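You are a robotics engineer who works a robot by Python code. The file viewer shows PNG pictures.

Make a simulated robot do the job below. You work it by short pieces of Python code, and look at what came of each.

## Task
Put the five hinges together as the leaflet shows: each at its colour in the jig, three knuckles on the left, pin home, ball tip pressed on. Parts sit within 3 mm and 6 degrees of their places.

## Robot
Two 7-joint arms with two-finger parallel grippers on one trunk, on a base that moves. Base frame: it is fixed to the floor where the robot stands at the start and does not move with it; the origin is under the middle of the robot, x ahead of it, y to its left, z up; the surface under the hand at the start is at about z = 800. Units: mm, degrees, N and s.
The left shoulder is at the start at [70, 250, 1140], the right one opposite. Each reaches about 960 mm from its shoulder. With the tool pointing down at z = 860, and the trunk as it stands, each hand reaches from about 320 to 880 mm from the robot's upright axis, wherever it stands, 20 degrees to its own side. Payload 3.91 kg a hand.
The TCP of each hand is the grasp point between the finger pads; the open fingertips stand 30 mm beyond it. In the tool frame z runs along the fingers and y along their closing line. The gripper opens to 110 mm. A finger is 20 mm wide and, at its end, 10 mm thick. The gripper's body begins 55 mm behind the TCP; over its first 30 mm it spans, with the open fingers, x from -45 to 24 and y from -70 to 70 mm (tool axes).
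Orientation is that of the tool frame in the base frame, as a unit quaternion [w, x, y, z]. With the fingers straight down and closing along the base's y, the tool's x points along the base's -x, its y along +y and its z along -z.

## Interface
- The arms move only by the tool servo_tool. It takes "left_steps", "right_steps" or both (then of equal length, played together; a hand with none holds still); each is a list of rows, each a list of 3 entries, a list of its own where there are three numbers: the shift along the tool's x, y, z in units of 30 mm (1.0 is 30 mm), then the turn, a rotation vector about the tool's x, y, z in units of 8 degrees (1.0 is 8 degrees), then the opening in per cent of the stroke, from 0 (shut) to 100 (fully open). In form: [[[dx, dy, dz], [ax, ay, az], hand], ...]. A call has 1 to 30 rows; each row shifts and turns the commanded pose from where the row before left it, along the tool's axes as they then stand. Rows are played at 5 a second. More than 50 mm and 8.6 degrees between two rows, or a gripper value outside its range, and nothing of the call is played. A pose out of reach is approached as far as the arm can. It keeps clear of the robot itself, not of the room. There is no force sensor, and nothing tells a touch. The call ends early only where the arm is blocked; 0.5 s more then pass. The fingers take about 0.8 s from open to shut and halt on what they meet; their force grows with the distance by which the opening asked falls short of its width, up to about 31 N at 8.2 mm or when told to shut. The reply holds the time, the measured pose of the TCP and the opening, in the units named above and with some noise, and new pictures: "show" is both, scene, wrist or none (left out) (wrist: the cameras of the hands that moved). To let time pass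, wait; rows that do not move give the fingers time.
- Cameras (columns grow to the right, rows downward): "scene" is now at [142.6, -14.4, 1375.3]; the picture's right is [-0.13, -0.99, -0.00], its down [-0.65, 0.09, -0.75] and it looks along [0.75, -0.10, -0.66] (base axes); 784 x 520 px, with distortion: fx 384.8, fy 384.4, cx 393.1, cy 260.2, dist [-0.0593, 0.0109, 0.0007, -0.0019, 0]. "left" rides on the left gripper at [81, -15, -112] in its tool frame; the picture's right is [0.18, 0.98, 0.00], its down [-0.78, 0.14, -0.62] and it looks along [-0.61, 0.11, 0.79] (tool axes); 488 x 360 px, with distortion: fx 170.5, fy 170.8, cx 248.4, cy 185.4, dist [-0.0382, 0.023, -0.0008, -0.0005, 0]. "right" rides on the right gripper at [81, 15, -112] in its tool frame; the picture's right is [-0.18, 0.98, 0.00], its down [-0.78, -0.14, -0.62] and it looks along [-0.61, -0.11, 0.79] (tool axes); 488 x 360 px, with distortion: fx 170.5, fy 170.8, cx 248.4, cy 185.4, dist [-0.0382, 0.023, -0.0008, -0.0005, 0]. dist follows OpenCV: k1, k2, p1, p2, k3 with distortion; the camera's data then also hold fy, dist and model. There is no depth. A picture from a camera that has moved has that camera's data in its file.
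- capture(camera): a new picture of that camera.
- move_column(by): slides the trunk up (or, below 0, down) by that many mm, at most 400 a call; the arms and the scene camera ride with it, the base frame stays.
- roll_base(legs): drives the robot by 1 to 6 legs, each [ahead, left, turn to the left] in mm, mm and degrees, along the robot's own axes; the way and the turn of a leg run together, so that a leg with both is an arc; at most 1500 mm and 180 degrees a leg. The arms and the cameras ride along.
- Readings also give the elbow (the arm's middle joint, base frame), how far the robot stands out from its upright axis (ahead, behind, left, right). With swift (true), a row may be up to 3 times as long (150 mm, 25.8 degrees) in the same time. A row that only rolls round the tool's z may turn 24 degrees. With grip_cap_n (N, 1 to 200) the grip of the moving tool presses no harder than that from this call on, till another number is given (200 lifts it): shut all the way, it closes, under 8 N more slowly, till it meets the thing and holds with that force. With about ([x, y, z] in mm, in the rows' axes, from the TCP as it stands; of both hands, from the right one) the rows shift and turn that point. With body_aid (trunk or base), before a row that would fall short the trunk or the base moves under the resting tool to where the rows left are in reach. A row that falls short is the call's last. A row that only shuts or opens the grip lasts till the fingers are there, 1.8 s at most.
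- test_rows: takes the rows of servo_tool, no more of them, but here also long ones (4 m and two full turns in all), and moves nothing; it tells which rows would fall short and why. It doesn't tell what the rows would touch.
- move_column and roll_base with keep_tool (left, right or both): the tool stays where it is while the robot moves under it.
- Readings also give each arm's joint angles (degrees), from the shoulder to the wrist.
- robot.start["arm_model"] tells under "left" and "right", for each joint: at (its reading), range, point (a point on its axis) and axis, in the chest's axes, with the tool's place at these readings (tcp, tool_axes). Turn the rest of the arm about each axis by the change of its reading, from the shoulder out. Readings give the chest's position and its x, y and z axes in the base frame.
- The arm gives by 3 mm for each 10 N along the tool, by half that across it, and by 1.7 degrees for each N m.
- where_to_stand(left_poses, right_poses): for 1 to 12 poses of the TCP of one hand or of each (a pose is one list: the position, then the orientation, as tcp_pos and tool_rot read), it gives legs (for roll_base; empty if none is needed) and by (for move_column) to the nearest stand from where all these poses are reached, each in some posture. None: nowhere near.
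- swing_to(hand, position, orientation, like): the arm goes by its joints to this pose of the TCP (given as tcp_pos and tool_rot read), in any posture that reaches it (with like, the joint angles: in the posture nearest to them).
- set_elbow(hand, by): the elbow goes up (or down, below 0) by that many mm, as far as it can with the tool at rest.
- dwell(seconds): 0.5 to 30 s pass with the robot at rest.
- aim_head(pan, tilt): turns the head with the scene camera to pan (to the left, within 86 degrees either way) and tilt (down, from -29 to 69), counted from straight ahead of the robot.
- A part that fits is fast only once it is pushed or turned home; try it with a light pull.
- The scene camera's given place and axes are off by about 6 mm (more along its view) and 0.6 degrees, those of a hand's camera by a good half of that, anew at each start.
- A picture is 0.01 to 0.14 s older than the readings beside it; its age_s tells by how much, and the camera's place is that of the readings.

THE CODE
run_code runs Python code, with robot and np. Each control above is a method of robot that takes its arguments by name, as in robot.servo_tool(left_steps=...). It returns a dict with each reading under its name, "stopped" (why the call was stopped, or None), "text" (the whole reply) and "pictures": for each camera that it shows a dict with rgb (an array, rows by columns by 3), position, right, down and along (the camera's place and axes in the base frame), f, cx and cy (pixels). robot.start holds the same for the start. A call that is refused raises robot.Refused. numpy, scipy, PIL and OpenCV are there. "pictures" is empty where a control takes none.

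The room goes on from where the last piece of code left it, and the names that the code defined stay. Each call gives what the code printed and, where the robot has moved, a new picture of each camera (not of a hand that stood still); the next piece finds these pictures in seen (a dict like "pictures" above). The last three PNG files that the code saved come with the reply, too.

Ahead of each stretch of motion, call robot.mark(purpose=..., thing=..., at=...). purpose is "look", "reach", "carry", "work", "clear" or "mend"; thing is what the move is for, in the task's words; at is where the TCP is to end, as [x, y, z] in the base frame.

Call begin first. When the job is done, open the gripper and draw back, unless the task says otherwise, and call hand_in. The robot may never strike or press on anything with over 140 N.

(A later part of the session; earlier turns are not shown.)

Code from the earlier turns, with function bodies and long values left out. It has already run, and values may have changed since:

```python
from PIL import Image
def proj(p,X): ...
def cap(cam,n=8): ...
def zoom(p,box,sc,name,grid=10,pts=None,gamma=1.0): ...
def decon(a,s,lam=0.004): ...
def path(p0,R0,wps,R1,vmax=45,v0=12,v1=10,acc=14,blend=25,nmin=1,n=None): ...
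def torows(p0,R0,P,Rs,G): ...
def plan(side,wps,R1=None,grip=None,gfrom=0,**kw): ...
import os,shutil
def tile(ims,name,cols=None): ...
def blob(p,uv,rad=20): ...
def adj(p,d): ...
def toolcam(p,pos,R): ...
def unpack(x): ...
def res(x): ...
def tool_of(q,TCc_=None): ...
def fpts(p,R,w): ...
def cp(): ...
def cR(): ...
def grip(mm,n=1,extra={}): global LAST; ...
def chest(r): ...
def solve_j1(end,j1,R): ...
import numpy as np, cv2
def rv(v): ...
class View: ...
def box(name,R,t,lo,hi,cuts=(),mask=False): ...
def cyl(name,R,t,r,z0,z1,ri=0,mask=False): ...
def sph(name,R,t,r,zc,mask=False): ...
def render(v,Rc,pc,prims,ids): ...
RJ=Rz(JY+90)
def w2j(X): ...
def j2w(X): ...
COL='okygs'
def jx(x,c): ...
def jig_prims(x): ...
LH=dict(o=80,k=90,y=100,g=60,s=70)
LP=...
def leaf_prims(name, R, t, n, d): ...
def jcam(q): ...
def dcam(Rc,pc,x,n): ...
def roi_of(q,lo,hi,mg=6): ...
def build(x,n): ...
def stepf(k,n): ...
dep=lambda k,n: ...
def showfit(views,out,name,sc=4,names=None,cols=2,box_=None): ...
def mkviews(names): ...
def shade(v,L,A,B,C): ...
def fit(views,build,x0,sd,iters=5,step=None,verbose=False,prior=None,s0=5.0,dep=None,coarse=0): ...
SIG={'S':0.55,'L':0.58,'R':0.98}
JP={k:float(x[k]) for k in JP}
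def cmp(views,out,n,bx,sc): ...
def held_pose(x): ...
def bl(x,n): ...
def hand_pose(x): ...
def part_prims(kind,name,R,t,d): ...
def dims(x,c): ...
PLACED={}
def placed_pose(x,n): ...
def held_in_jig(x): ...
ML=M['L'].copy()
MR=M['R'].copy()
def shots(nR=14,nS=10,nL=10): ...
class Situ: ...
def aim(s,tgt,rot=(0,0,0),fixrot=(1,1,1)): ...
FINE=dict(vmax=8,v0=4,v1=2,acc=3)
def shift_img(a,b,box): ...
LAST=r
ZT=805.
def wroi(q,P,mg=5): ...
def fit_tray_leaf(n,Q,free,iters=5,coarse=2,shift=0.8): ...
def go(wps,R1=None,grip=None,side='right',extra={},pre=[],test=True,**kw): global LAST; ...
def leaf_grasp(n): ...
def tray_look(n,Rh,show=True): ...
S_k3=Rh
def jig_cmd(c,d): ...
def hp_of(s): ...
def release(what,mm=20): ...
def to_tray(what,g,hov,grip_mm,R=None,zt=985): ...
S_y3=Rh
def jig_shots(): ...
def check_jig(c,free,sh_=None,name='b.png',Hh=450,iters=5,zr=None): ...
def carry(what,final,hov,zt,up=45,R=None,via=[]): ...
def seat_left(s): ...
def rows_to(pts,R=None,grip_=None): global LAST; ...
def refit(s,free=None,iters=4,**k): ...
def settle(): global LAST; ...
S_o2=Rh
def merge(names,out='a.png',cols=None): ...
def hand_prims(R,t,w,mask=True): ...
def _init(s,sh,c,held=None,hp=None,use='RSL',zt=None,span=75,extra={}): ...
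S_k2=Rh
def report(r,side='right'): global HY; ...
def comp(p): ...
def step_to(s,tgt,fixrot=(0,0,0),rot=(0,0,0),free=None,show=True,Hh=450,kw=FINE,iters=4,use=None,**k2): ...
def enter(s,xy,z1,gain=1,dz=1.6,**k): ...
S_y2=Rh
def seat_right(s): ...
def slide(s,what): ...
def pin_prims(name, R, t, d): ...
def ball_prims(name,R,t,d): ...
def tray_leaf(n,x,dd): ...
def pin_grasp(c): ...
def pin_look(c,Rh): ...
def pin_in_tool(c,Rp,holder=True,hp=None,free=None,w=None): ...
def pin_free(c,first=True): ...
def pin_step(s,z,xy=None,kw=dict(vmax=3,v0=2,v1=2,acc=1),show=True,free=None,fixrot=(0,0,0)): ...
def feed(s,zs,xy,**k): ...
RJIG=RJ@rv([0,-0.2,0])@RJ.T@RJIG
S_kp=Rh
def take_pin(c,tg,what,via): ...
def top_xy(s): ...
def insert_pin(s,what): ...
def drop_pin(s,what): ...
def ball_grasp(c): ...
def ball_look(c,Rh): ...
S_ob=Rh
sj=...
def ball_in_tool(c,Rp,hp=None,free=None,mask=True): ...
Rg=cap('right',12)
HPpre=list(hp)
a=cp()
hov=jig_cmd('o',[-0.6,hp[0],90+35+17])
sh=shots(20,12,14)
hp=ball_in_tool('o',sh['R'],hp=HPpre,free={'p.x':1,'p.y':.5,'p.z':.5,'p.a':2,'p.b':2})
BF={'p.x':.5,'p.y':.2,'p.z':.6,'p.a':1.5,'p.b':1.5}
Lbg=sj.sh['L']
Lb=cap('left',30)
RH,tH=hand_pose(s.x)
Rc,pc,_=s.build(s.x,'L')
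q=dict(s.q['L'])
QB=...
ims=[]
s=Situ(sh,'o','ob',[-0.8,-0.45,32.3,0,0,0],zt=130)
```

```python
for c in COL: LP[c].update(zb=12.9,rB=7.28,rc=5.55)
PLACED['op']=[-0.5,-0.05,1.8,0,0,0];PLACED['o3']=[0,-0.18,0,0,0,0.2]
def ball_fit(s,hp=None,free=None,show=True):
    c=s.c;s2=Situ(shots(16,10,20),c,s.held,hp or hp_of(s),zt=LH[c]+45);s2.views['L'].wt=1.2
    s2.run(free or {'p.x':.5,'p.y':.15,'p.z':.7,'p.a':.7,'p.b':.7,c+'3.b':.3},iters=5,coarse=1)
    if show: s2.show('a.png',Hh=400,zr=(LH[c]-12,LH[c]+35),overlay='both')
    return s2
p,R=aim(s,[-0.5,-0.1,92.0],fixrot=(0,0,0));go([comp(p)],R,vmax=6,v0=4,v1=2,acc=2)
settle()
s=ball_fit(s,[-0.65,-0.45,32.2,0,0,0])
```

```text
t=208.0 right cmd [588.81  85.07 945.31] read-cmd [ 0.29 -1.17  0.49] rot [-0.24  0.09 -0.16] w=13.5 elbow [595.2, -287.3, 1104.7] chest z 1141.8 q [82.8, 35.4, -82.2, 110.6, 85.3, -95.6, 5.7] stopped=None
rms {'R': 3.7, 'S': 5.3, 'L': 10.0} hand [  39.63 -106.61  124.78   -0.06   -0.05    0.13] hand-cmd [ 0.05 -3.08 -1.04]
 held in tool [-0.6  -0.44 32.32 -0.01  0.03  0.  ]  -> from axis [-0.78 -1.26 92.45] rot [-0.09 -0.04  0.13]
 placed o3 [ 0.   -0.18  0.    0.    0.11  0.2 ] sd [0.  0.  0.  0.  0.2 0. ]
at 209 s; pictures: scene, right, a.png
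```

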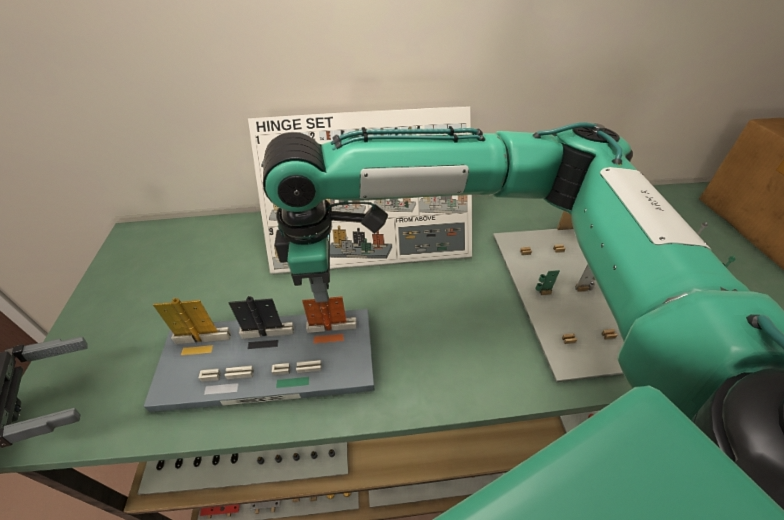

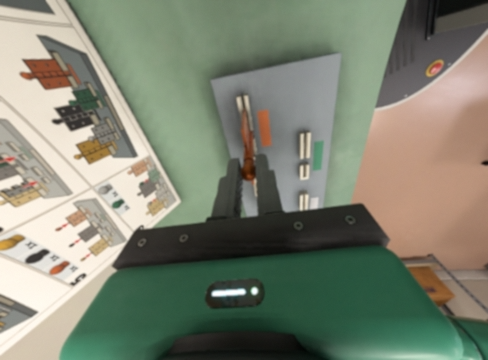

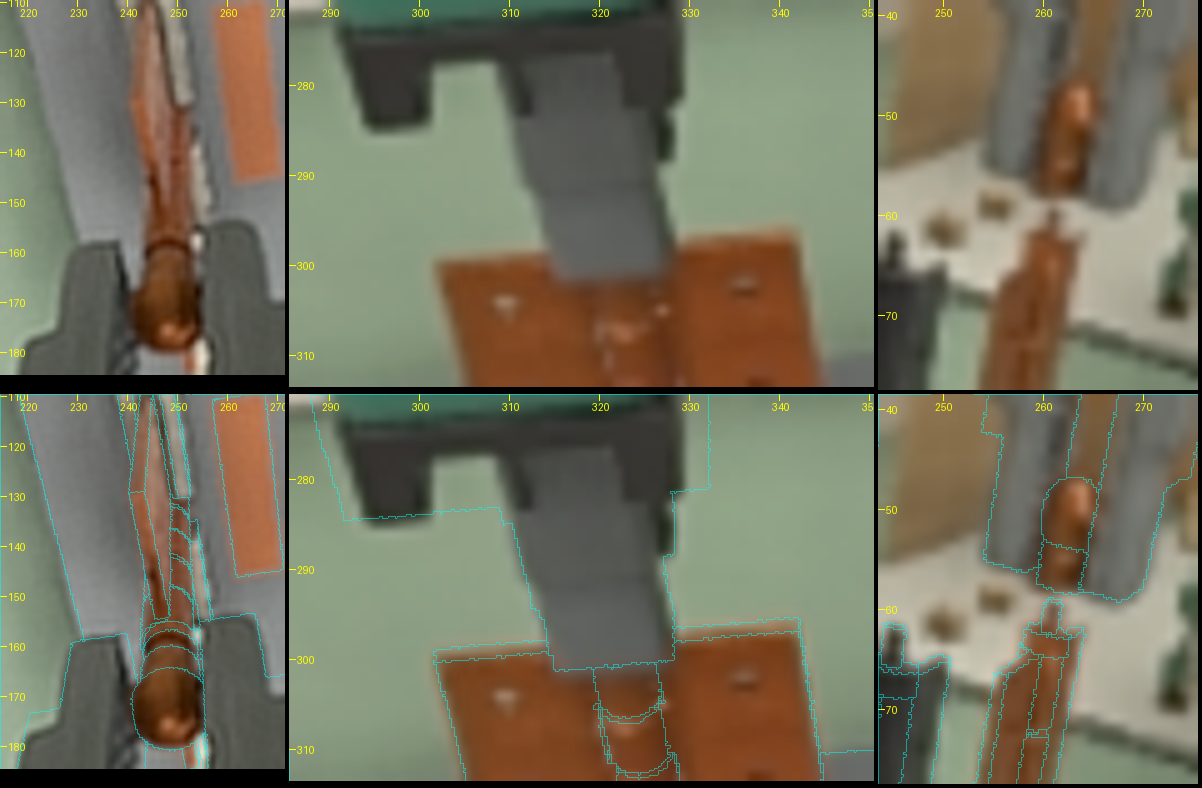

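```python
HB0=hp_of(s)
go([cp()+RJ@[0.1,0.7,-1.2]],nmin=2,**FINE)
s=ball_fit(s,HB0,show=False)
```

```text
t=209.0 right cmd [588.92  85.77 944.11] read-cmd [ 0.88 -0.47 -0.51] rot [-0.16  0.01 -0.16] w=13.5 elbow [596.6, -287.3, 1100.0] chest z 1141.8 q [82.8, 35.2, -82.3, 110.5, 85.2, -95.6, 5.8] stopped=None
rms {'R': 3.7, 'S': 5.3, 'L': 9.7} hand [  39.39 -105.66  124.27   -0.1    -0.06    0.16] hand-cmd [-0.3  -2.83 -0.34]
 held in tool [-0.57 -0.44 32.35  0.01  0.07  0.  ]  -> from axis [-1.01 -0.38 91.92] rot [-0.17 -0.07  0.16]
 placed o3 [ 0.   -0.18  0.    0.    0.07  0.2 ] sd [0.   0.   0.   0.   0.21 0.  ]
at 209 s; pictures: scene
```

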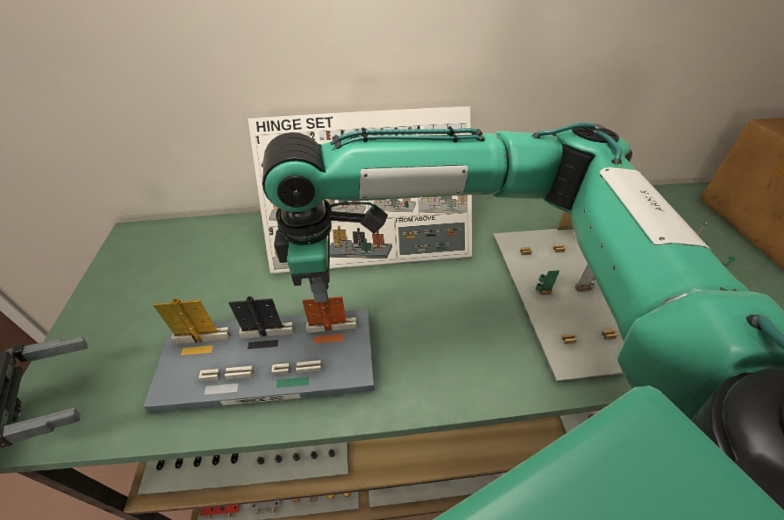

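```python
robot.mark(purpose='work',thing='orange ball tip',at=(cp()-[0,0,8]).round(1).tolist())
a=cp()+RJ@[0.3,0.15,0]
rows_to([a-[0,0,z] for z in(0.5,1.8,3.2,4.6,6.2)])
s=ball_fit(s,HB0)
```

```text
t=210.3 right cmd [589.22  85.91 937.91] read-cmd [-0.02 -0.61 -0.01] rot [-0.16  0.01 -0.16] w=13.5 elbow [594.8, -288.8, 1100.9] chest z 1141.8 q [82.2, 35.2, -82.6, 110.3, 84.5, -95.1, 5.5] stopped=None
rms {'R': 3.6, 'S': 5.0, 'L': 9.5} hand [  40.41 -105.26  117.54   -0.12   -0.01    0.09] hand-cmd [ 0.43 -2.58 -0.87]
 held in tool [-0.63 -0.43 32.37 -0.05  0.01  0.  ]  -> from axis [-0.04  0.09 85.17] rot [-0.13  0.03  0.09]
 placed o3 [ 0.   -0.18  0.    0.    0.04  0.2 ] sd [0.   0.   0.   0.   0.21 0.  ]
at 210 s; pictures: scene, right, a.png
```

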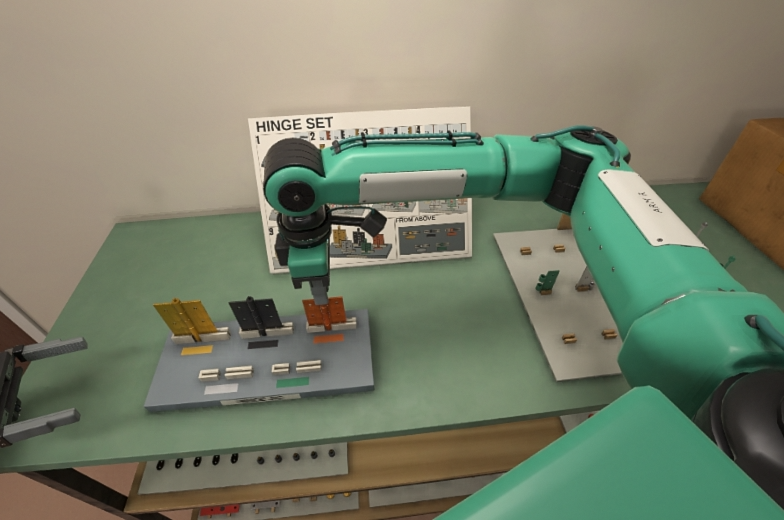

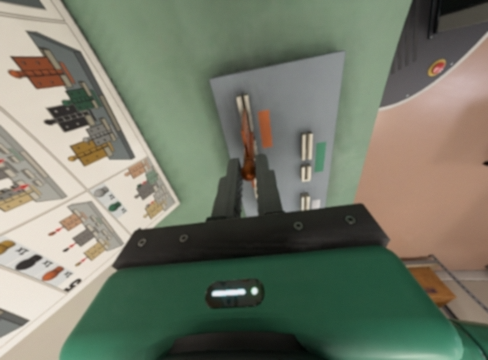

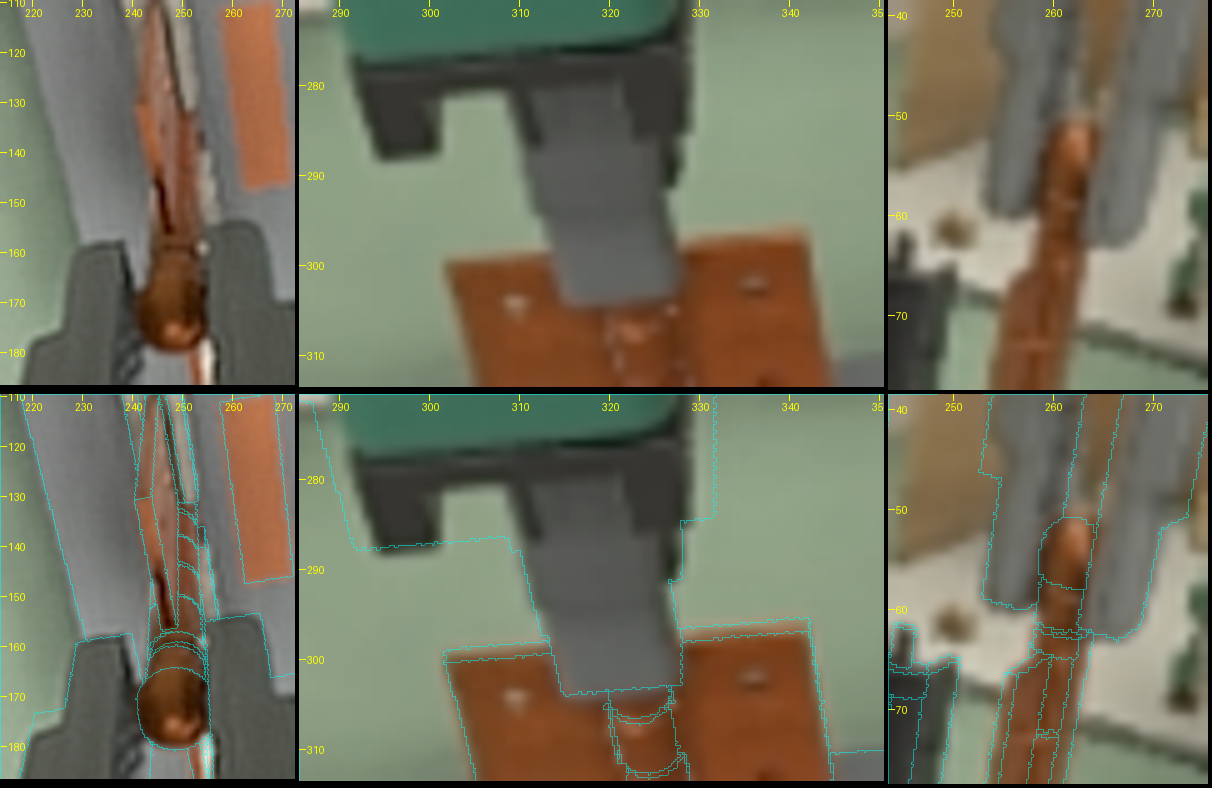

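```python
Zfree=cp()[2]
a=cp();rows_to([a-[0,0,z] for z in(1.5,3,4.5,6,7.4,7.4,7.4)])
s_pre=s
s=ball_fit(s,HB0,show=False)
def closeup(shs,c,name='a.png'):
    ims=[]
    for h in shs:
        q=adj(h['L'],ML);u,v=proj(q,j2w([jx(JP,c),JP['y'+c],LH[c]+6]))[0];k=1.5 if c in'ys' else 1
        ims.append(zoom(decon(h['L']['f32'],0.45,0.03),(u-10*k,v-16*k,u+10*k,v+12*k),int(13/k),None,gamma=.8))
    for h in shs: ims.append(zoom(decon(h['R']['f32'],1.,0.002),(236,146,262,184),10,None,gamma=.65))
    tile(ims,name,len(shs))
closeup([s_pre.sh,s.sh],'o')
```

```text
t=211.8 right cmd [589.22  85.91 930.51] read-cmd [-0.42 -1.31  6.19] rot [ 0.08 -0.23 -0.16] w=13.6 elbow [596.1, -284.8, 1100.6] chest z 1142.0 q [81.9, 35.3, -82.6, 110.4, 84.1, -94.8, 5.5] stopped=None
rms {'R': 3.7, 'S': 4.8, 'L': 9.5} hand [  39.55 -105.41  116.27    0.11   -0.29    0.08] hand-cmd [-0.43 -2.73  5.26]
 held in tool [-0.68 -0.43 32.29 -0.05 -0.1   0.  ]  -> from axis [-0.75  0.15 83.99] rot [ 0.22 -0.24  0.08]
 placed o3 [ 0.   -0.18  0.    0.    0.05  0.2 ] sd [0.   0.   0.   0.   0.21 0.  ]
at 212 s; pictures: scene, a.png
```

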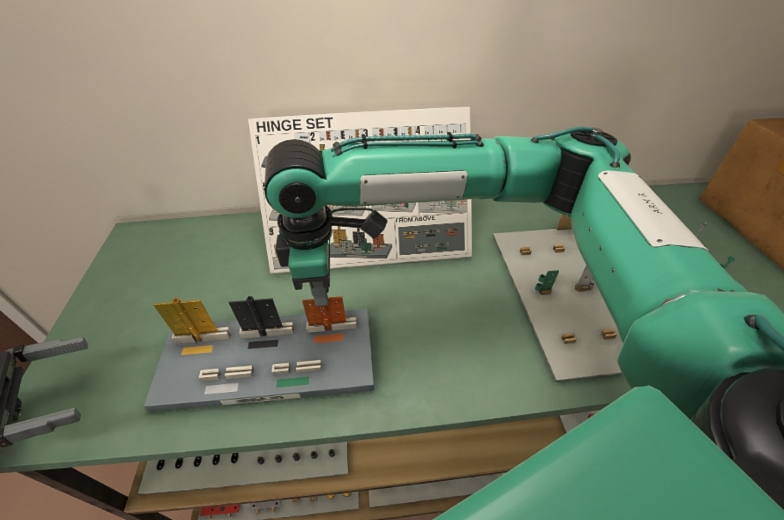

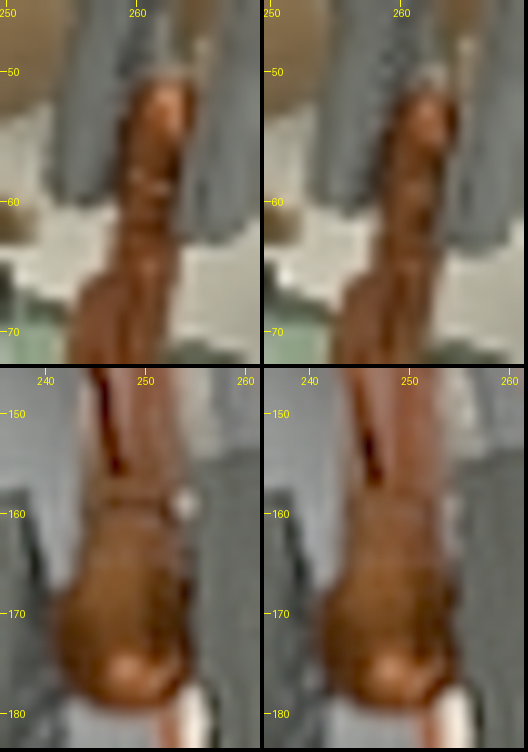

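```python
s_pr=s
a=cp();rows_to([a+[0,0,z] for z in(2.5,5,7,8.5,10,10)])
s=ball_fit(s,HB0,free={'p.x':.5,'p.y':.15,'p.z':.7,'op.z':3,'o3.z':2,'o2.z':2},show=False)
closeup([s_pre.sh,s_pr.sh,s.sh],'o','t.png')
tile([zoom(h['S'],(296,290,352,335),9,None) for h in(s_pr.sh,s.sh)],'y.png',1);merge(['t.png','y.png'])
```

```text
t=213.1 right cmd [589.22  85.91 940.51] read-cmd [-0.92 -2.11 -0.81] rot [-0.16 -0.15 -0.24] w=13.6 elbow [596.2, -287.7, 1097.3] chest z 1142.5 q [82.2, 35.3, -82.3, 110.5, 84.6, -95.3, 5.6] stopped=None
rms {'R': 3.7, 'S': 5.0, 'L': 9.9} hand [  40.1  -105.97  119.11   -0.1    -0.01    0.09] hand-cmd [ 0.12 -3.28 -1.91]
 held in tool [-0.7  -0.43 32.43 -0.01  0.03  0.  ]  -> from axis [-0.34 -0.54 86.67] rot [-0.13  0.    0.09]
 placed o3 [ 0.   -0.18 -0.31  0.    0.    0.2 ] sd [0.   0.   0.45 0.   0.   0.  ]
 placed o2 [ 0.05  0.1  -0.19  0.    0.    0.  ] sd [0.   0.   0.44 0.   0.   0.  ]
 placed op [-0.5  -0.05 -0.73  0.    0.    0.  ] sd [0.   0.   0.85 0.   0.   0.  ]
at 213 s; pictures: scene, a.png
```

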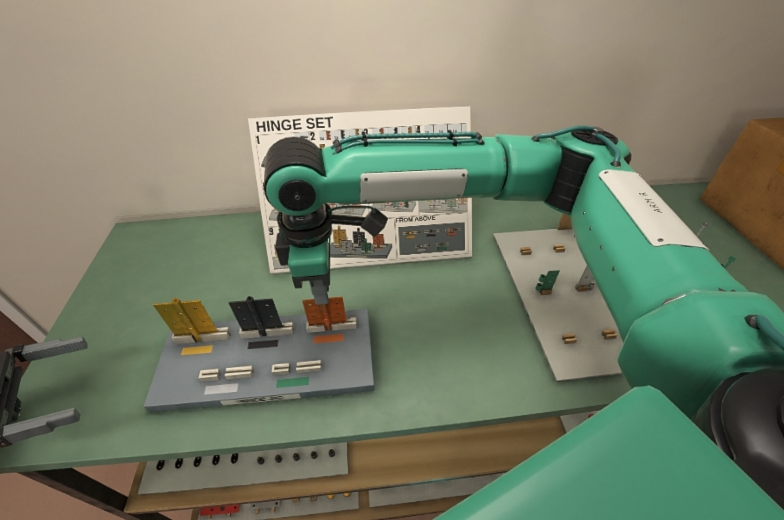

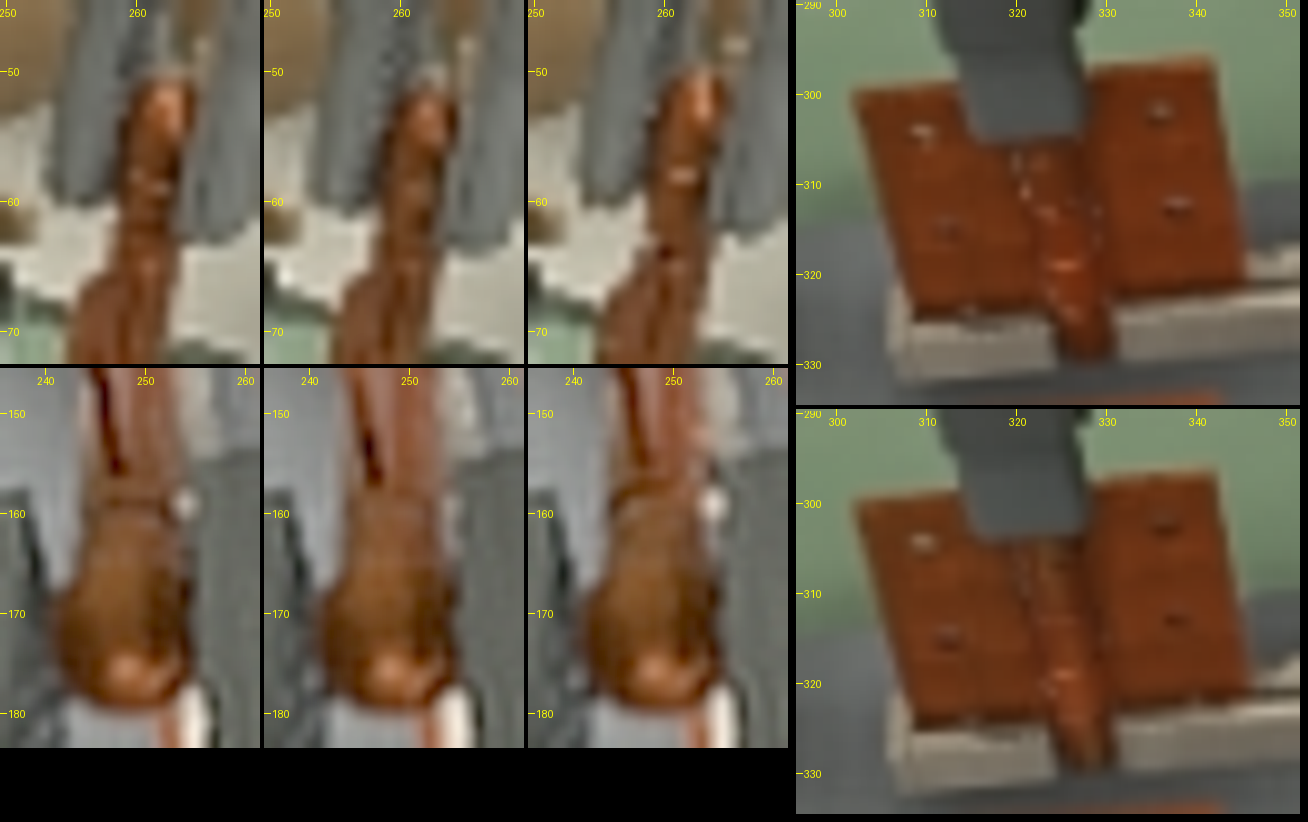

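```python
def which(s):
    c=s.c;res=[]
    for z in(1.8,s.err[2]-(LH[c]+2)):
        x=dict(s.x);x[c+'p.z']=z;x[c+'3.z']=0;x[c+'2.z']=0;vs_={}
        for n in'RL':
            Rc,pc,_=s.build(x,n);q=dict(s.q[n]);q['position']=j2w(pc);q['right'],q['down'],q['along']=Rc@RJ.T
            u,v=proj(q,j2w(s.ctr+[0,0,LH[c]+5]))[0];vs_[n]=View(s.sh[n],(u-12,v-14,u+12,v+12),SIG[n],ss=6)
        _,o,_=fit(vs_,s.build,x,{},iters=0);res.append({n:round(float(o[n][3]),2) for n in o})
    print('pin stays:',res[0],' pin rises with ball:',res[1])
which(s)
Lm=cap('left',40);Rm=cap('right',40)
tile([zoom(decon(Lm['f32'],0.5,0.01),(253,52,269,72),28,None,gamma=.7),zoom(decon(Rm['f32'],1.,0.001),(238,148,260,170),25,None,gamma=.6),zoom(decon(s_pre.sh['R']['f32'],1.,0.001),(238,148,260,170),25,None,gamma=.6)],'a.png')
```

```text
pin stays: {'R': 3.12, 'L': 19.83}  pin rises with ball: {'R': 3.12, 'L': 19.74}
at 213 s; pictures: a.png
```

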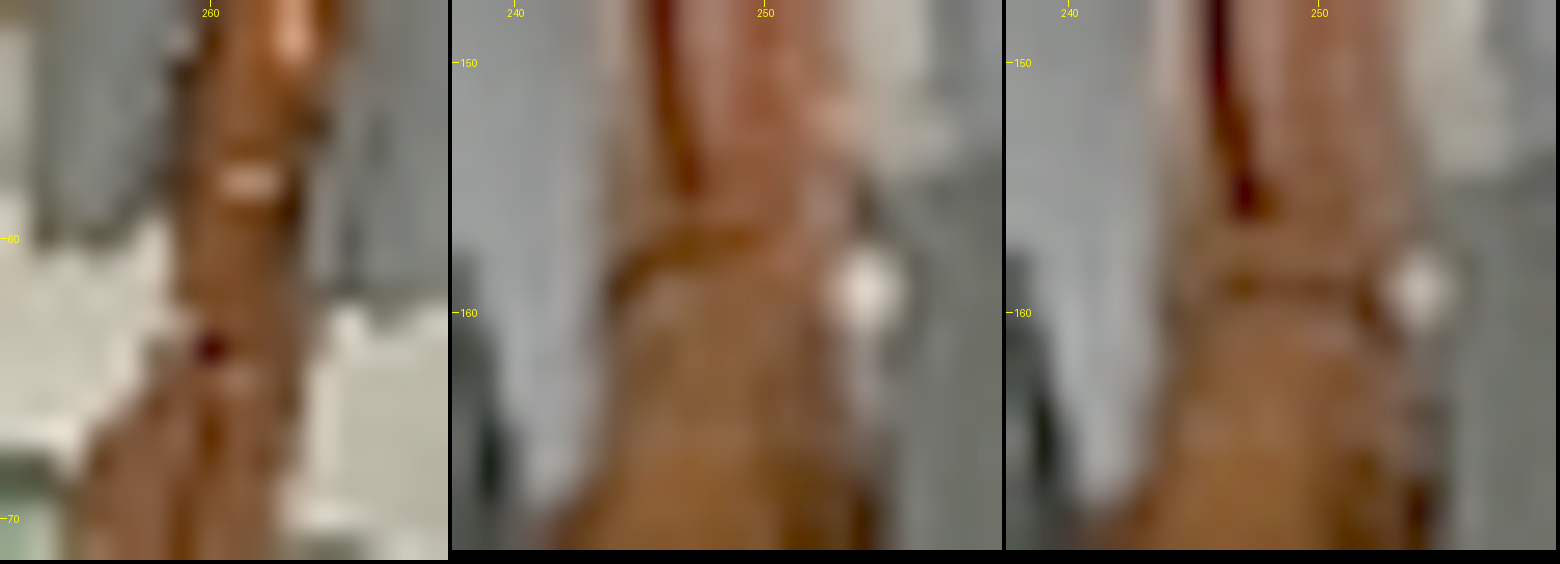

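```python
a=cp();rows_to([a-[0,0,z] for z in(2,4,5.2)])
shb={'R':cap('right',10),'L':cap('left',16)}
release('orange ball tip',24)
PLACED['ob']=[-0.5,-0.05,83.8,0,0,0]
g=ball_grasp('k');to_tray('black ball tip',g,g+[0,0,25],28,zt=985)
settle()
Rh=cap('right',12);S_kb=Rh
tg=ball_look('k',Rh)
sj=check_jig('o',{'o3.y':.4,'o3.b':.5,'ob.z':2.,'ob.y':.7,'ob.x':.7},name='y.png',zr=(60,110))
merge(['t.png','y.png'])
```

```text
t=214.1 right cmd [589.22  85.91 935.31] read-cmd [-0.22 -1.41  0.59] rot [-0.08 -0.07 -0.24] w=13.6 elbow [594.3, -288.9, 1099.6] chest z 1142.6 q [81.9, 35.3, -82.5, 110.4, 84.3, -95.1, 5.5] stopped=None
t=214.7 right cmd [589.22  85.91 935.31] read-cmd [ 0.38 -0.81  0.59] rot [-0.24 -0.07 -0.24] w=23.6 elbow [598.8, -287.5, 1097.2] chest z 1142.5 q [81.9, 35.3, -82.5, 110.3, 84.3, -95.1, 5.5] stopped=None
t=220.0 right cmd [ 502.17 -572.02  865.  ] read-cmd [-0.47 -1.48  0.6 ] rot [-0.   -0.16  0.  ] w=27.6 elbow [143.1, -596.8, 1159.3] chest z 1145.8 q [85.5, 122.0, -101.8, 108.5, 87.2, -74.1, -81.9] stopped=None
kb {'R': 4.1} {'t.x': 503.61, 't.y': -571.38, 't.z': 805.1}
hand-cmd [ 1.   -1.94 -0.76] move [  0.45   2.58 -24.15]
rms {'S': 5.9, 'L': 10.8} hand [ -34.12 -764.01   44.74   -0.     -0.08   -0.25] hand-cmd [ 1.03 -1.92 -0.76]
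 placed o3 [ 0.   -0.48  0.    0.   -0.05  0.2 ] sd [0.   0.17 0.   0.   0.26 0.  ]
 placed ob [-0.75 -0.6  85.13  0.    0.    0.  ] sd [0.25 0.21 0.35 0.   0.   0.  ]
at 221 s; pictures: scene, right, a.png
```

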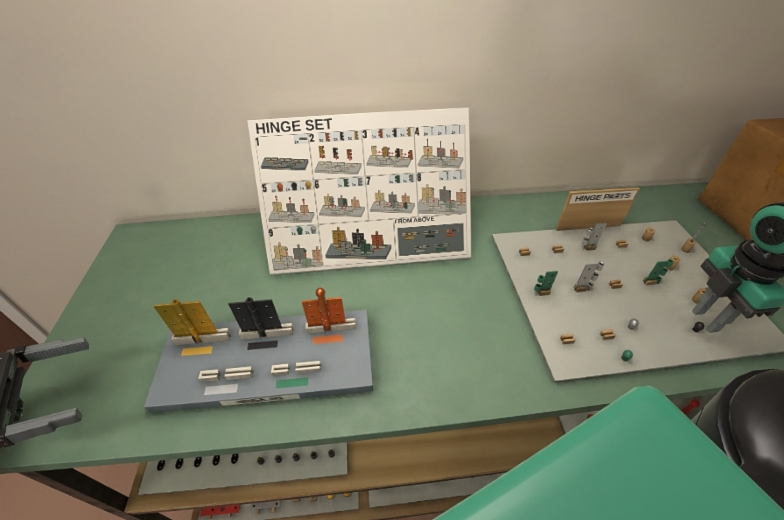

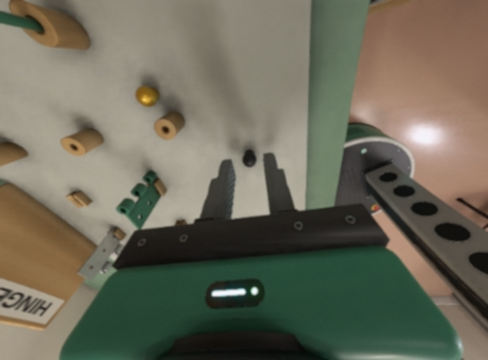

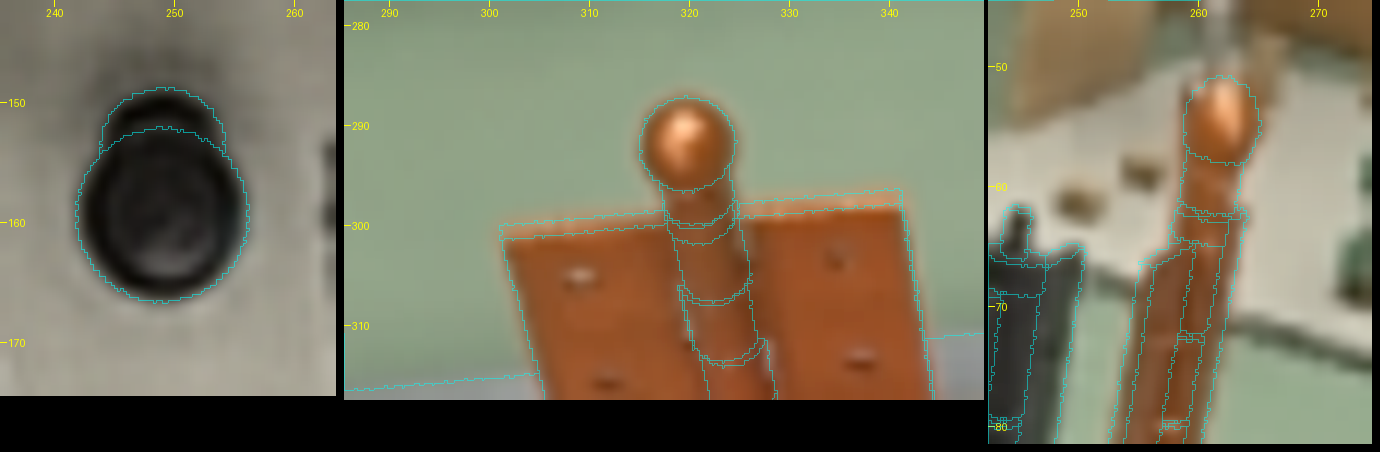

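```python
PLACED['ob']=[-0.7,-0.5,84.6,0,0,0]
def take_ball(c,tg,what,via,zt=1000):
    go([comp(tg+[0,0,0.8])],grip=21,vmax=9,v0=6,v1=3,acc=3)
    pz=0.5*(LAST['right_tcp_pos'][2]+cp()[2])-ZT-2.0
    hp=ball_in_tool(c,cap('right',12),[0,-0.35,pz,0,0,0],{'p.x':2,'p.y':2,'p.z':.7})
    for i in range(2):
        if abs(hp[1]+0.4)>3 or abs(hp[0])>4.5: raise RuntimeError('look again')
        if abs(hp[1]+0.4)<0.55: break
        rows_to([comp(cp()+cR()@[0,hp[1]+0.4,0])])
        hp=ball_in_tool(c,cap('right',12),hp,{'p.x':2,'p.y':2,'p.z':.5})
    os.rename('t.png','z.png')
    grip(0)
    if not 12<LAST['right_gripper_width']<15: raise RuntimeError('grip')
    hp[1]=-0.4;H=LH[c];P=PLACED[c+'p']
    robot.mark(purpose='carry',thing=what,at=jig_cmd(c,[0,0,H+4+hp[2]]).round(1).tolist())
    a=cp();hov=jig_cmd(c,[P[0]-0.4,P[1]+hp[0],H+10+hp[2]+14]);zt=max(zt,hov[2]+25)
    go([np.r_[a[:2],max(960,zt-50)]]+[np.r_[v,zt] for v in via]+[np.r_[hov[:2],zt],hov],RJIG,blend=[45]+[60]*len(via)+[22],vmax=49,v0=7,v1=5,acc=13)
    settle()
    sh=shots(20,12,24)
    s=Situ(sh,c,c+'b',hp,zt=H+50);s.views['L'].wt=1.5
    s.run({'p.x':1.2,'p.y':.25,'p.z':1.5,'p.a':1.5,'p.b':1.5,c+'p.x':.6,c+'p.y':.6,c+'3.b':.4,c+'3.y':.3},iters=7,coarse=1)
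    s.show('y.png',Hh=450,overlay='both',zr=(H-10,H+50));merge(['y.png','z.png'])
    return s
OFF=np.array([0.8,-2.6,-0.8])
s=take_ball('k',tg,'black ball tip',[[560,-250]])
```

```text
t=221.6 right cmd [ 502.24 -570.54  841.65] read-cmd [ 0.26 -1.36  1.55] rot [ 0. -0.  0.] w=20.6 elbow [150.1, -596.8, 1155.9] chest z 1145.8 q [85.1, 120.9, -105.2, 107.8, 86.3, -70.5, -81.3] stopped=None
ball [-0.91 -0.84 35.54  0.    0.    0.  ] bottom [-0.91 -0.84 35.54] centre [-0.91 -0.84 22.64] rms 4.6 {} {'p.x': 0.44, 'p.y': 0.14, 'p.z': 0.63}
t=222.2 right cmd [ 502.24 -570.54  841.65] read-cmd [ 0.26 -1.26  1.65] rot [ 0. -0.  0.] w=13.7 elbow [150.1, -596.8, 1157.9] chest z 1145.8 q [85.1, 120.9, -105.2, 107.7, 86.4, -70.6, -81.4] stopped=None
t=227.3 right cmd [590.19 195.21 969.84] read-cmd [1.71 1.79 0.46] rot [-0.08 -0.07 -0.08] w=13.7 elbow [606.9, -171.9, 1130.5] chest z 1146.3 q [87.2, 19.3, -84.1, 95.4, 87.3, -95.2, 6.8] stopped=None
rms {'R': 3.3, 'S': 4.2, 'L': 9.6} hand [ 40.09   5.77 149.52  -0.07  -0.     0.22] hand-cmd [ 1.12 -0.85 -0.82]
 held in tool [-2.33 -0.43 37.52  0.17  0.01  0.  ]  -> from axis [ -0.29   3.03 112.  ] rot [-0.07 -0.18  0.22]
 placed k3 [-0.15 -0.05  0.    0.    0.15 -1.  ] sd [0.   0.14 0.   0.   0.11 0.  ]
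 placed kp [-0.56  0.    2.    0.    0.    0.  ] sd [0.17 0.23 0.   0.   0.   0.  ]
at 228 s; pictures: scene, right, a.png
```

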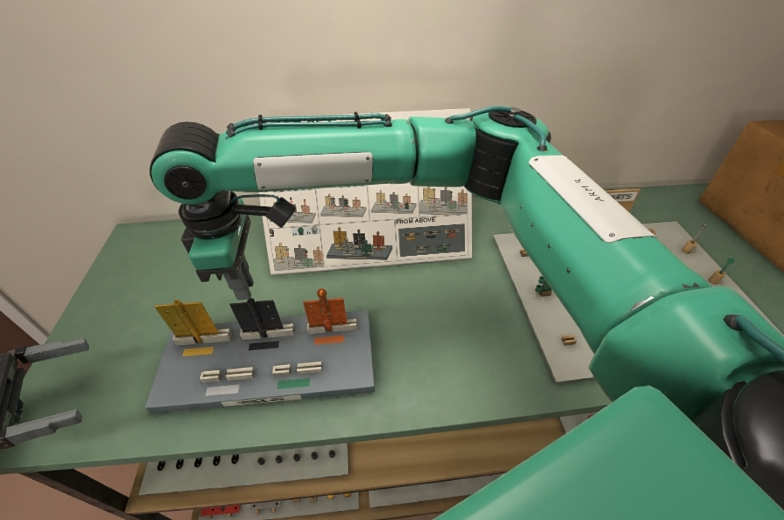

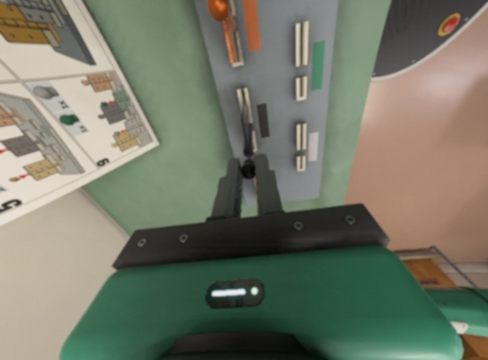

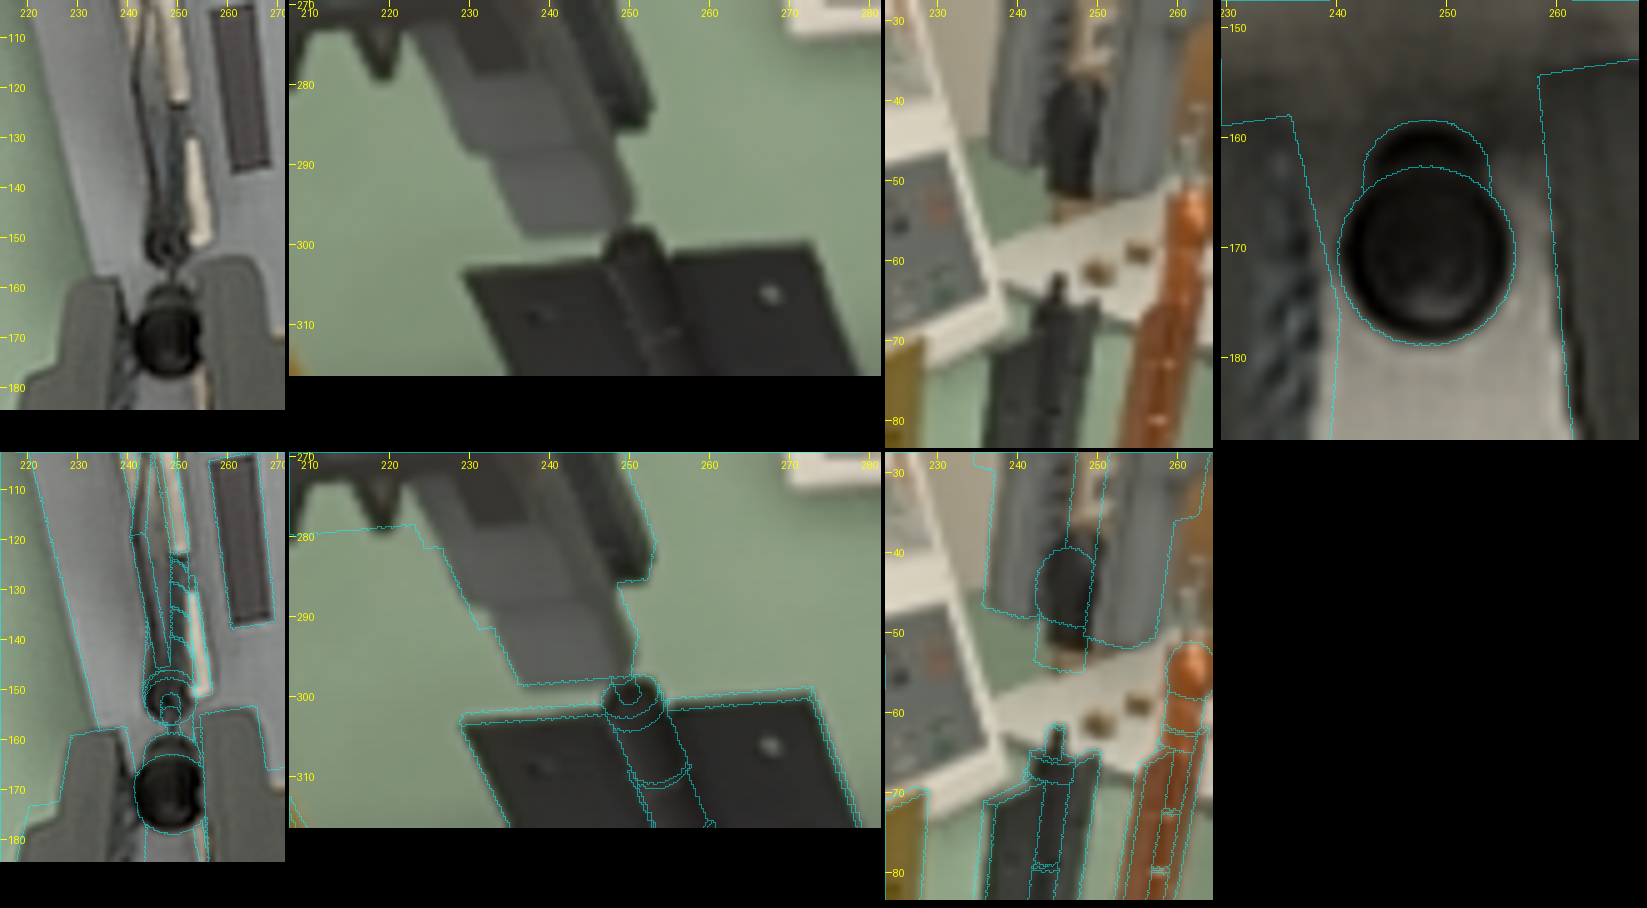

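```python
from scipy.ndimage import map_coordinates
def view_q(s,n,x=None):
    Rc,pc,_=s.build(x or s.x,n);q=dict(s.q[n]);q['position']=j2w(pc);q['right'],q['down'],q['along']=Rc@RJ.T;return q
def collar_profile(s):
    RH,tH=hand_pose(s.x);q=view_q(s,'L');R,t=held_pose(s.x);d=w2j(q['position'])-tH;d[2]=0;d/=np.linalg.norm(d);side=np.array([-d[1],d[0],0])
    zs=np.arange(26,42,.5);out=[]
    for z in zs:
        P=np.array([tH+RH@[t[0],t[1],z]+d*5.2+side*k for k in(-2,0,2)]);uv=proj(q,j2w(P))
        out.append([map_coordinates(s.sh['L']['f32'][...,ch],[uv[:,1],uv[:,0]],order=3).mean() for ch in range(3)])
    out=np.array(out);g=np.linalg.norm(np.gradient(out,axis=0),axis=1)
    print('edge strength by tool z:',' '.join(f'{z:.1f}:{v:.0f}' for z,v in zip(zs,g) if v>4));return zs[g.argmax()]
collar_profile(s)
def ball_refit(s,hp,sdz=0.4):
    c=s.c;H=LH[c];s=Situ(s.sh,c,c+'b',hp,zt=H+50)
    s.run({'p.x':1.5,'p.y':.25,'p.z':sdz,'p.a':1.,'p.b':1.,c+'p.x':.6,c+'p.y':.6,c+'3.b':.4,c+'3.y':.3},iters=6,coarse=0)
    s.show('a.png',Hh=450,zr=(H-10,H+50));return s
s=ball_refit(s,[0,-0.43,33.5,0,0,0])
```

```text
edge strength by tool z: 32.5:8 33.0:18 33.5:26 34.0:27 34.5:20 35.0:9 37.5:7 38.0:16 38.5:23 39.0:26 39.5:23 40.0:17 40.5:12 41.0:7 41.5:4
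rms {'R': 3.3, 'S': 4.2, 'L': 9.6} hand [ 40.07   5.8  149.54  -0.08  -0.01   0.22] hand-cmd [ 1.1  -0.82 -0.8 ]
 held in tool [-0.05 -0.39 33.78 -0.07 -0.12  0.  ]  -> from axis [ -0.43   0.82 115.77] rot [0.05 0.05 0.22]
 placed k3 [-0.15 -0.03  0.    0.    0.15 -1.  ] sd [0.   0.15 0.   0.   0.13 0.  ]
 placed kp [-0.34  0.05  2.    0.    0.    0.  ] sd [0.19 0.27 0.   0.   0.   0.  ]
at 228 s; pictures: a.png
```

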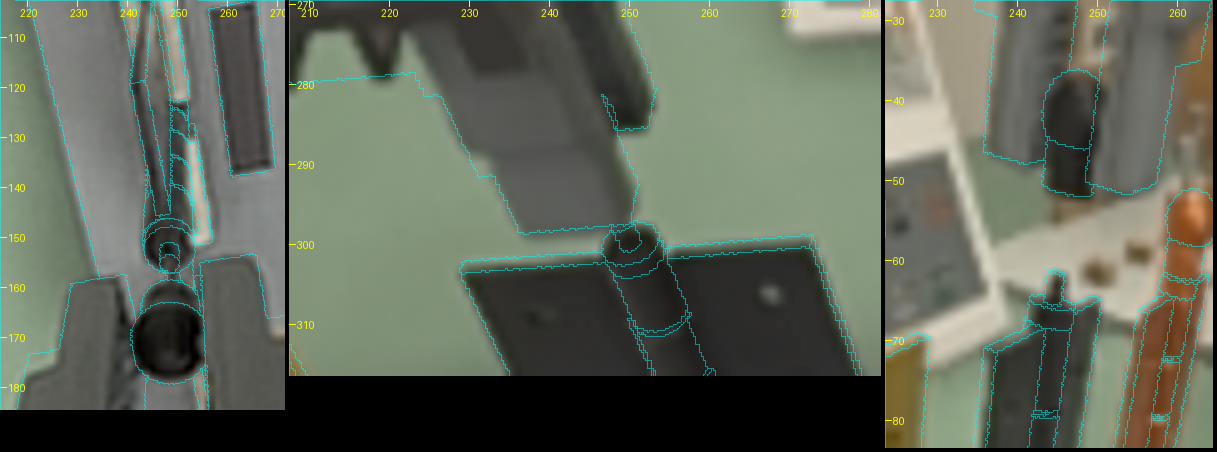

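```python
BFT={'p.x':.3,'p.y':.12,'p.z':.3}
def put_ball(s,what):
    c=s.c;H=LH[c];hp=hp_of(s);P=np.array([s.x[c+'p.x'],s.x[c+'p.y']]);P=0.6*P+0.4*np.array(PLACED[c+'p'][:2]);PLACED[c+'p'][:2]=list(P)
    for k,i in(('.y',1),('.b',4)): PLACED[c+'3'][i]=s.x[c+'3'+k]
    p,R=aim(s,[P[0],P[1],H+12.],fixrot=(0,0,0));go([comp(p)],R,vmax=6,v0=4,v1=2,acc=2)
    s=ball_fit(s,hp,BFT,show=False)
    for i in range(2):
        e=P-s.err[:2]
        if np.linalg.norm(e)<0.85: break
        go([cp()+RJ@[0.6*e[0],0.6*e[1],min(0,H+11.3-s.err[2])]],nmin=2,**FINE);s=ball_fit(s,hp,BFT,show=False)
    e=P-s.err[:2]
    if np.linalg.norm(e)>1.0: s.show();return s,None
    robot.mark(purpose='work',thing=what,at=(cp()-[0,0,s.err[2]-H-4]).round(1).tolist())
    a=cp()+RJ@[0.55*e[0],0.55*e[1],0];d=s.err[2]-(H+5.5)
    rows_to([a-[0,0,z] for z in np.r_[0.4,np.linspace(1.6,d,4)]])
    s1=ball_fit(s,hp,BFT,show=False)
    if s1.err[2]>H+7.2: s1.show();return s1,None
    a=cp();d=s1.err[2]-(H+4)+6.2;rows_to([a-[0,0,z] for z in np.r_[np.linspace(1.5,d,5),d,d]])
    s2=ball_fit(s,hp,BFT,show=False)
    if s2.err[2]>H+5.3: closeup([s1.sh,s2.sh],c);return s2,None
    a=cp();rows_to([a+[0,0,z] for z in(2.5,5,7.5,10,12,12)])
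    s3=ball_fit(s,hp,BFT,show=False)
    closeup([s1.sh,s2.sh,s3.sh],c)
    return s3,(s1,s2,s3)
s,ss_=put_ball(s,'black ball tip')
```

```text
t=229.4 right cmd [590.16 194.8  956.07] read-cmd [ 0.64 -0.7   0.33] rot [-0.16 -0.15 -0.08] w=13.7 elbow [605.3, -177.1, 1120.3] chest z 1146.3 q [85.9, 19.8, -84.7, 95.9, 86.0, -94.3, 6.9] stopped=None
rms {'R': 3.3, 'S': 4.1, 'L': 8.8} hand [ 40.43   3.88 135.05  -0.03  -0.07   0.22] hand-cmd [ 1.49 -2.32 -1.53]
 held in tool [-0.05 -0.37 33.93 -0.07 -0.12  0.  ]  -> from axis [ -0.05  -1.07 101.12] rot [ 0.09 -0.01  0.22]
t=229.9 right cmd [589.91 195.44 956.07] read-cmd [ 0.39 -1.04  0.33] rot [ 0.08 -0.07 -0.08] w=13.7 elbow [603.2, -177.5, 1120.1] chest z 1146.3 q [85.9, 19.7, -84.7, 95.9, 86.1, -94.3, 6.9] stopped=None
rms {'R': 3.3, 'S': 4.0, 'L': 9.1} hand [ 39.96   3.7  135.18  -0.05  -0.07   0.19] hand-cmd [ 1.28 -3.13 -1.4 ]
 held in tool [-0.04 -0.38 33.9  -0.07 -0.12  0.  ]  -> from axis [ -0.52  -1.27 101.27] rot [ 0.07 -0.01  0.19]
t=230.6 right cmd [589.94 196.19 956.07] read-cmd [-0.24 -1.59 -1.87] rot [ 0.08 -0.07 -0.08] w=13.7 elbow [607.1, -177.8, 1120.6] chest z 1146.3 q [85.9, 19.6, -84.8, 95.9, 86.0, -94.3, 7.1] stopped=None
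rms {'R': 3.3, 'S': 4.2, 'L': 8.9} hand [ 39.42   4.42 134.9   -0.12   0.02   0.19] hand-cmd [ 0.71 -3.18 -1.68]
 held in tool [ 0.04 -0.39 33.83 -0.07 -0.12  0.  ]  -> from axis [ -1.1   -0.67 101.07] rot [0.01 0.09 0.19]
t=231.9 right cmd [590.29 196.55 950.51] read-cmd [-0.39 -0.85 -1.21] rot [-0.08 -0.07 -0.08] w=13.7 elbow [605.8, -178.4, 1117.8] chest z 1146.3 q [85.5, 19.5, -85.0, 95.7, 85.6, -94.0, 7.0] stopped=None
rms {'R': 3.5, 'S': 4.3, 'L': 8.5} hand [ 39.06   4.91 130.47  -0.    -0.08   0.21] hand-cmd [ 0.01 -3.04 -0.53]
 held in tool [ 0.02 -0.39 33.82 -0.07 -0.12  0.  ]  -> from axis [-1.41 -0.09 96.66] rot [ 0.12 -0.01  0.21]
t=233.4 right cmd [590.29 196.55 941.65] read-cmd [-0.29 -1.95  7.15] rot [-0.   -0.48 -0.24] w=13.7 elbow [605.0, -173.7, 1116.4] chest z 1147.3 q [85.4, 19.4, -85.1, 95.6, 85.2, -93.9, 6.9] stopped=None
rms {'R': 3.4, 'S': 4.4, 'L': 8.2} hand [ 39.68   4.99 128.9   -0.1   -0.23   0.18] hand-cmd [ 0.63 -2.97  6.75]
 held in tool [ 0.03 -0.38 33.8  -0.07 -0.12  0.  ]  -> from axis [-0.7  -0.08 95.1 ] rot [ 0.03 -0.16  0.18]
t=234.8 right cmd [590.29 196.55 953.65] read-cmd [-0.59 -0.85 -0.15] rot [-0.   -0.31 -0.08] w=13.7 elbow [606.6, -174.6, 1116.9] chest z 1147.7 q [85.7, 19.4, -84.7, 95.8, 85.6, -94.4, 7.1] stopped=None
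rms {'R': 3.4, 'S': 4.3, 'L': 8.9} hand [ 39.54   5.16 133.51  -0.05  -0.2    0.2 ] hand-cmd [ 0.49 -2.8  -0.64]
 held in tool [-0.   -0.38 33.84 -0.07 -0.12  0.  ]  -> from axis [-0.86  0.15 99.67] rot [ 0.07 -0.13  0.2 ]
at 235 s; pictures: scene, right, a.png
```

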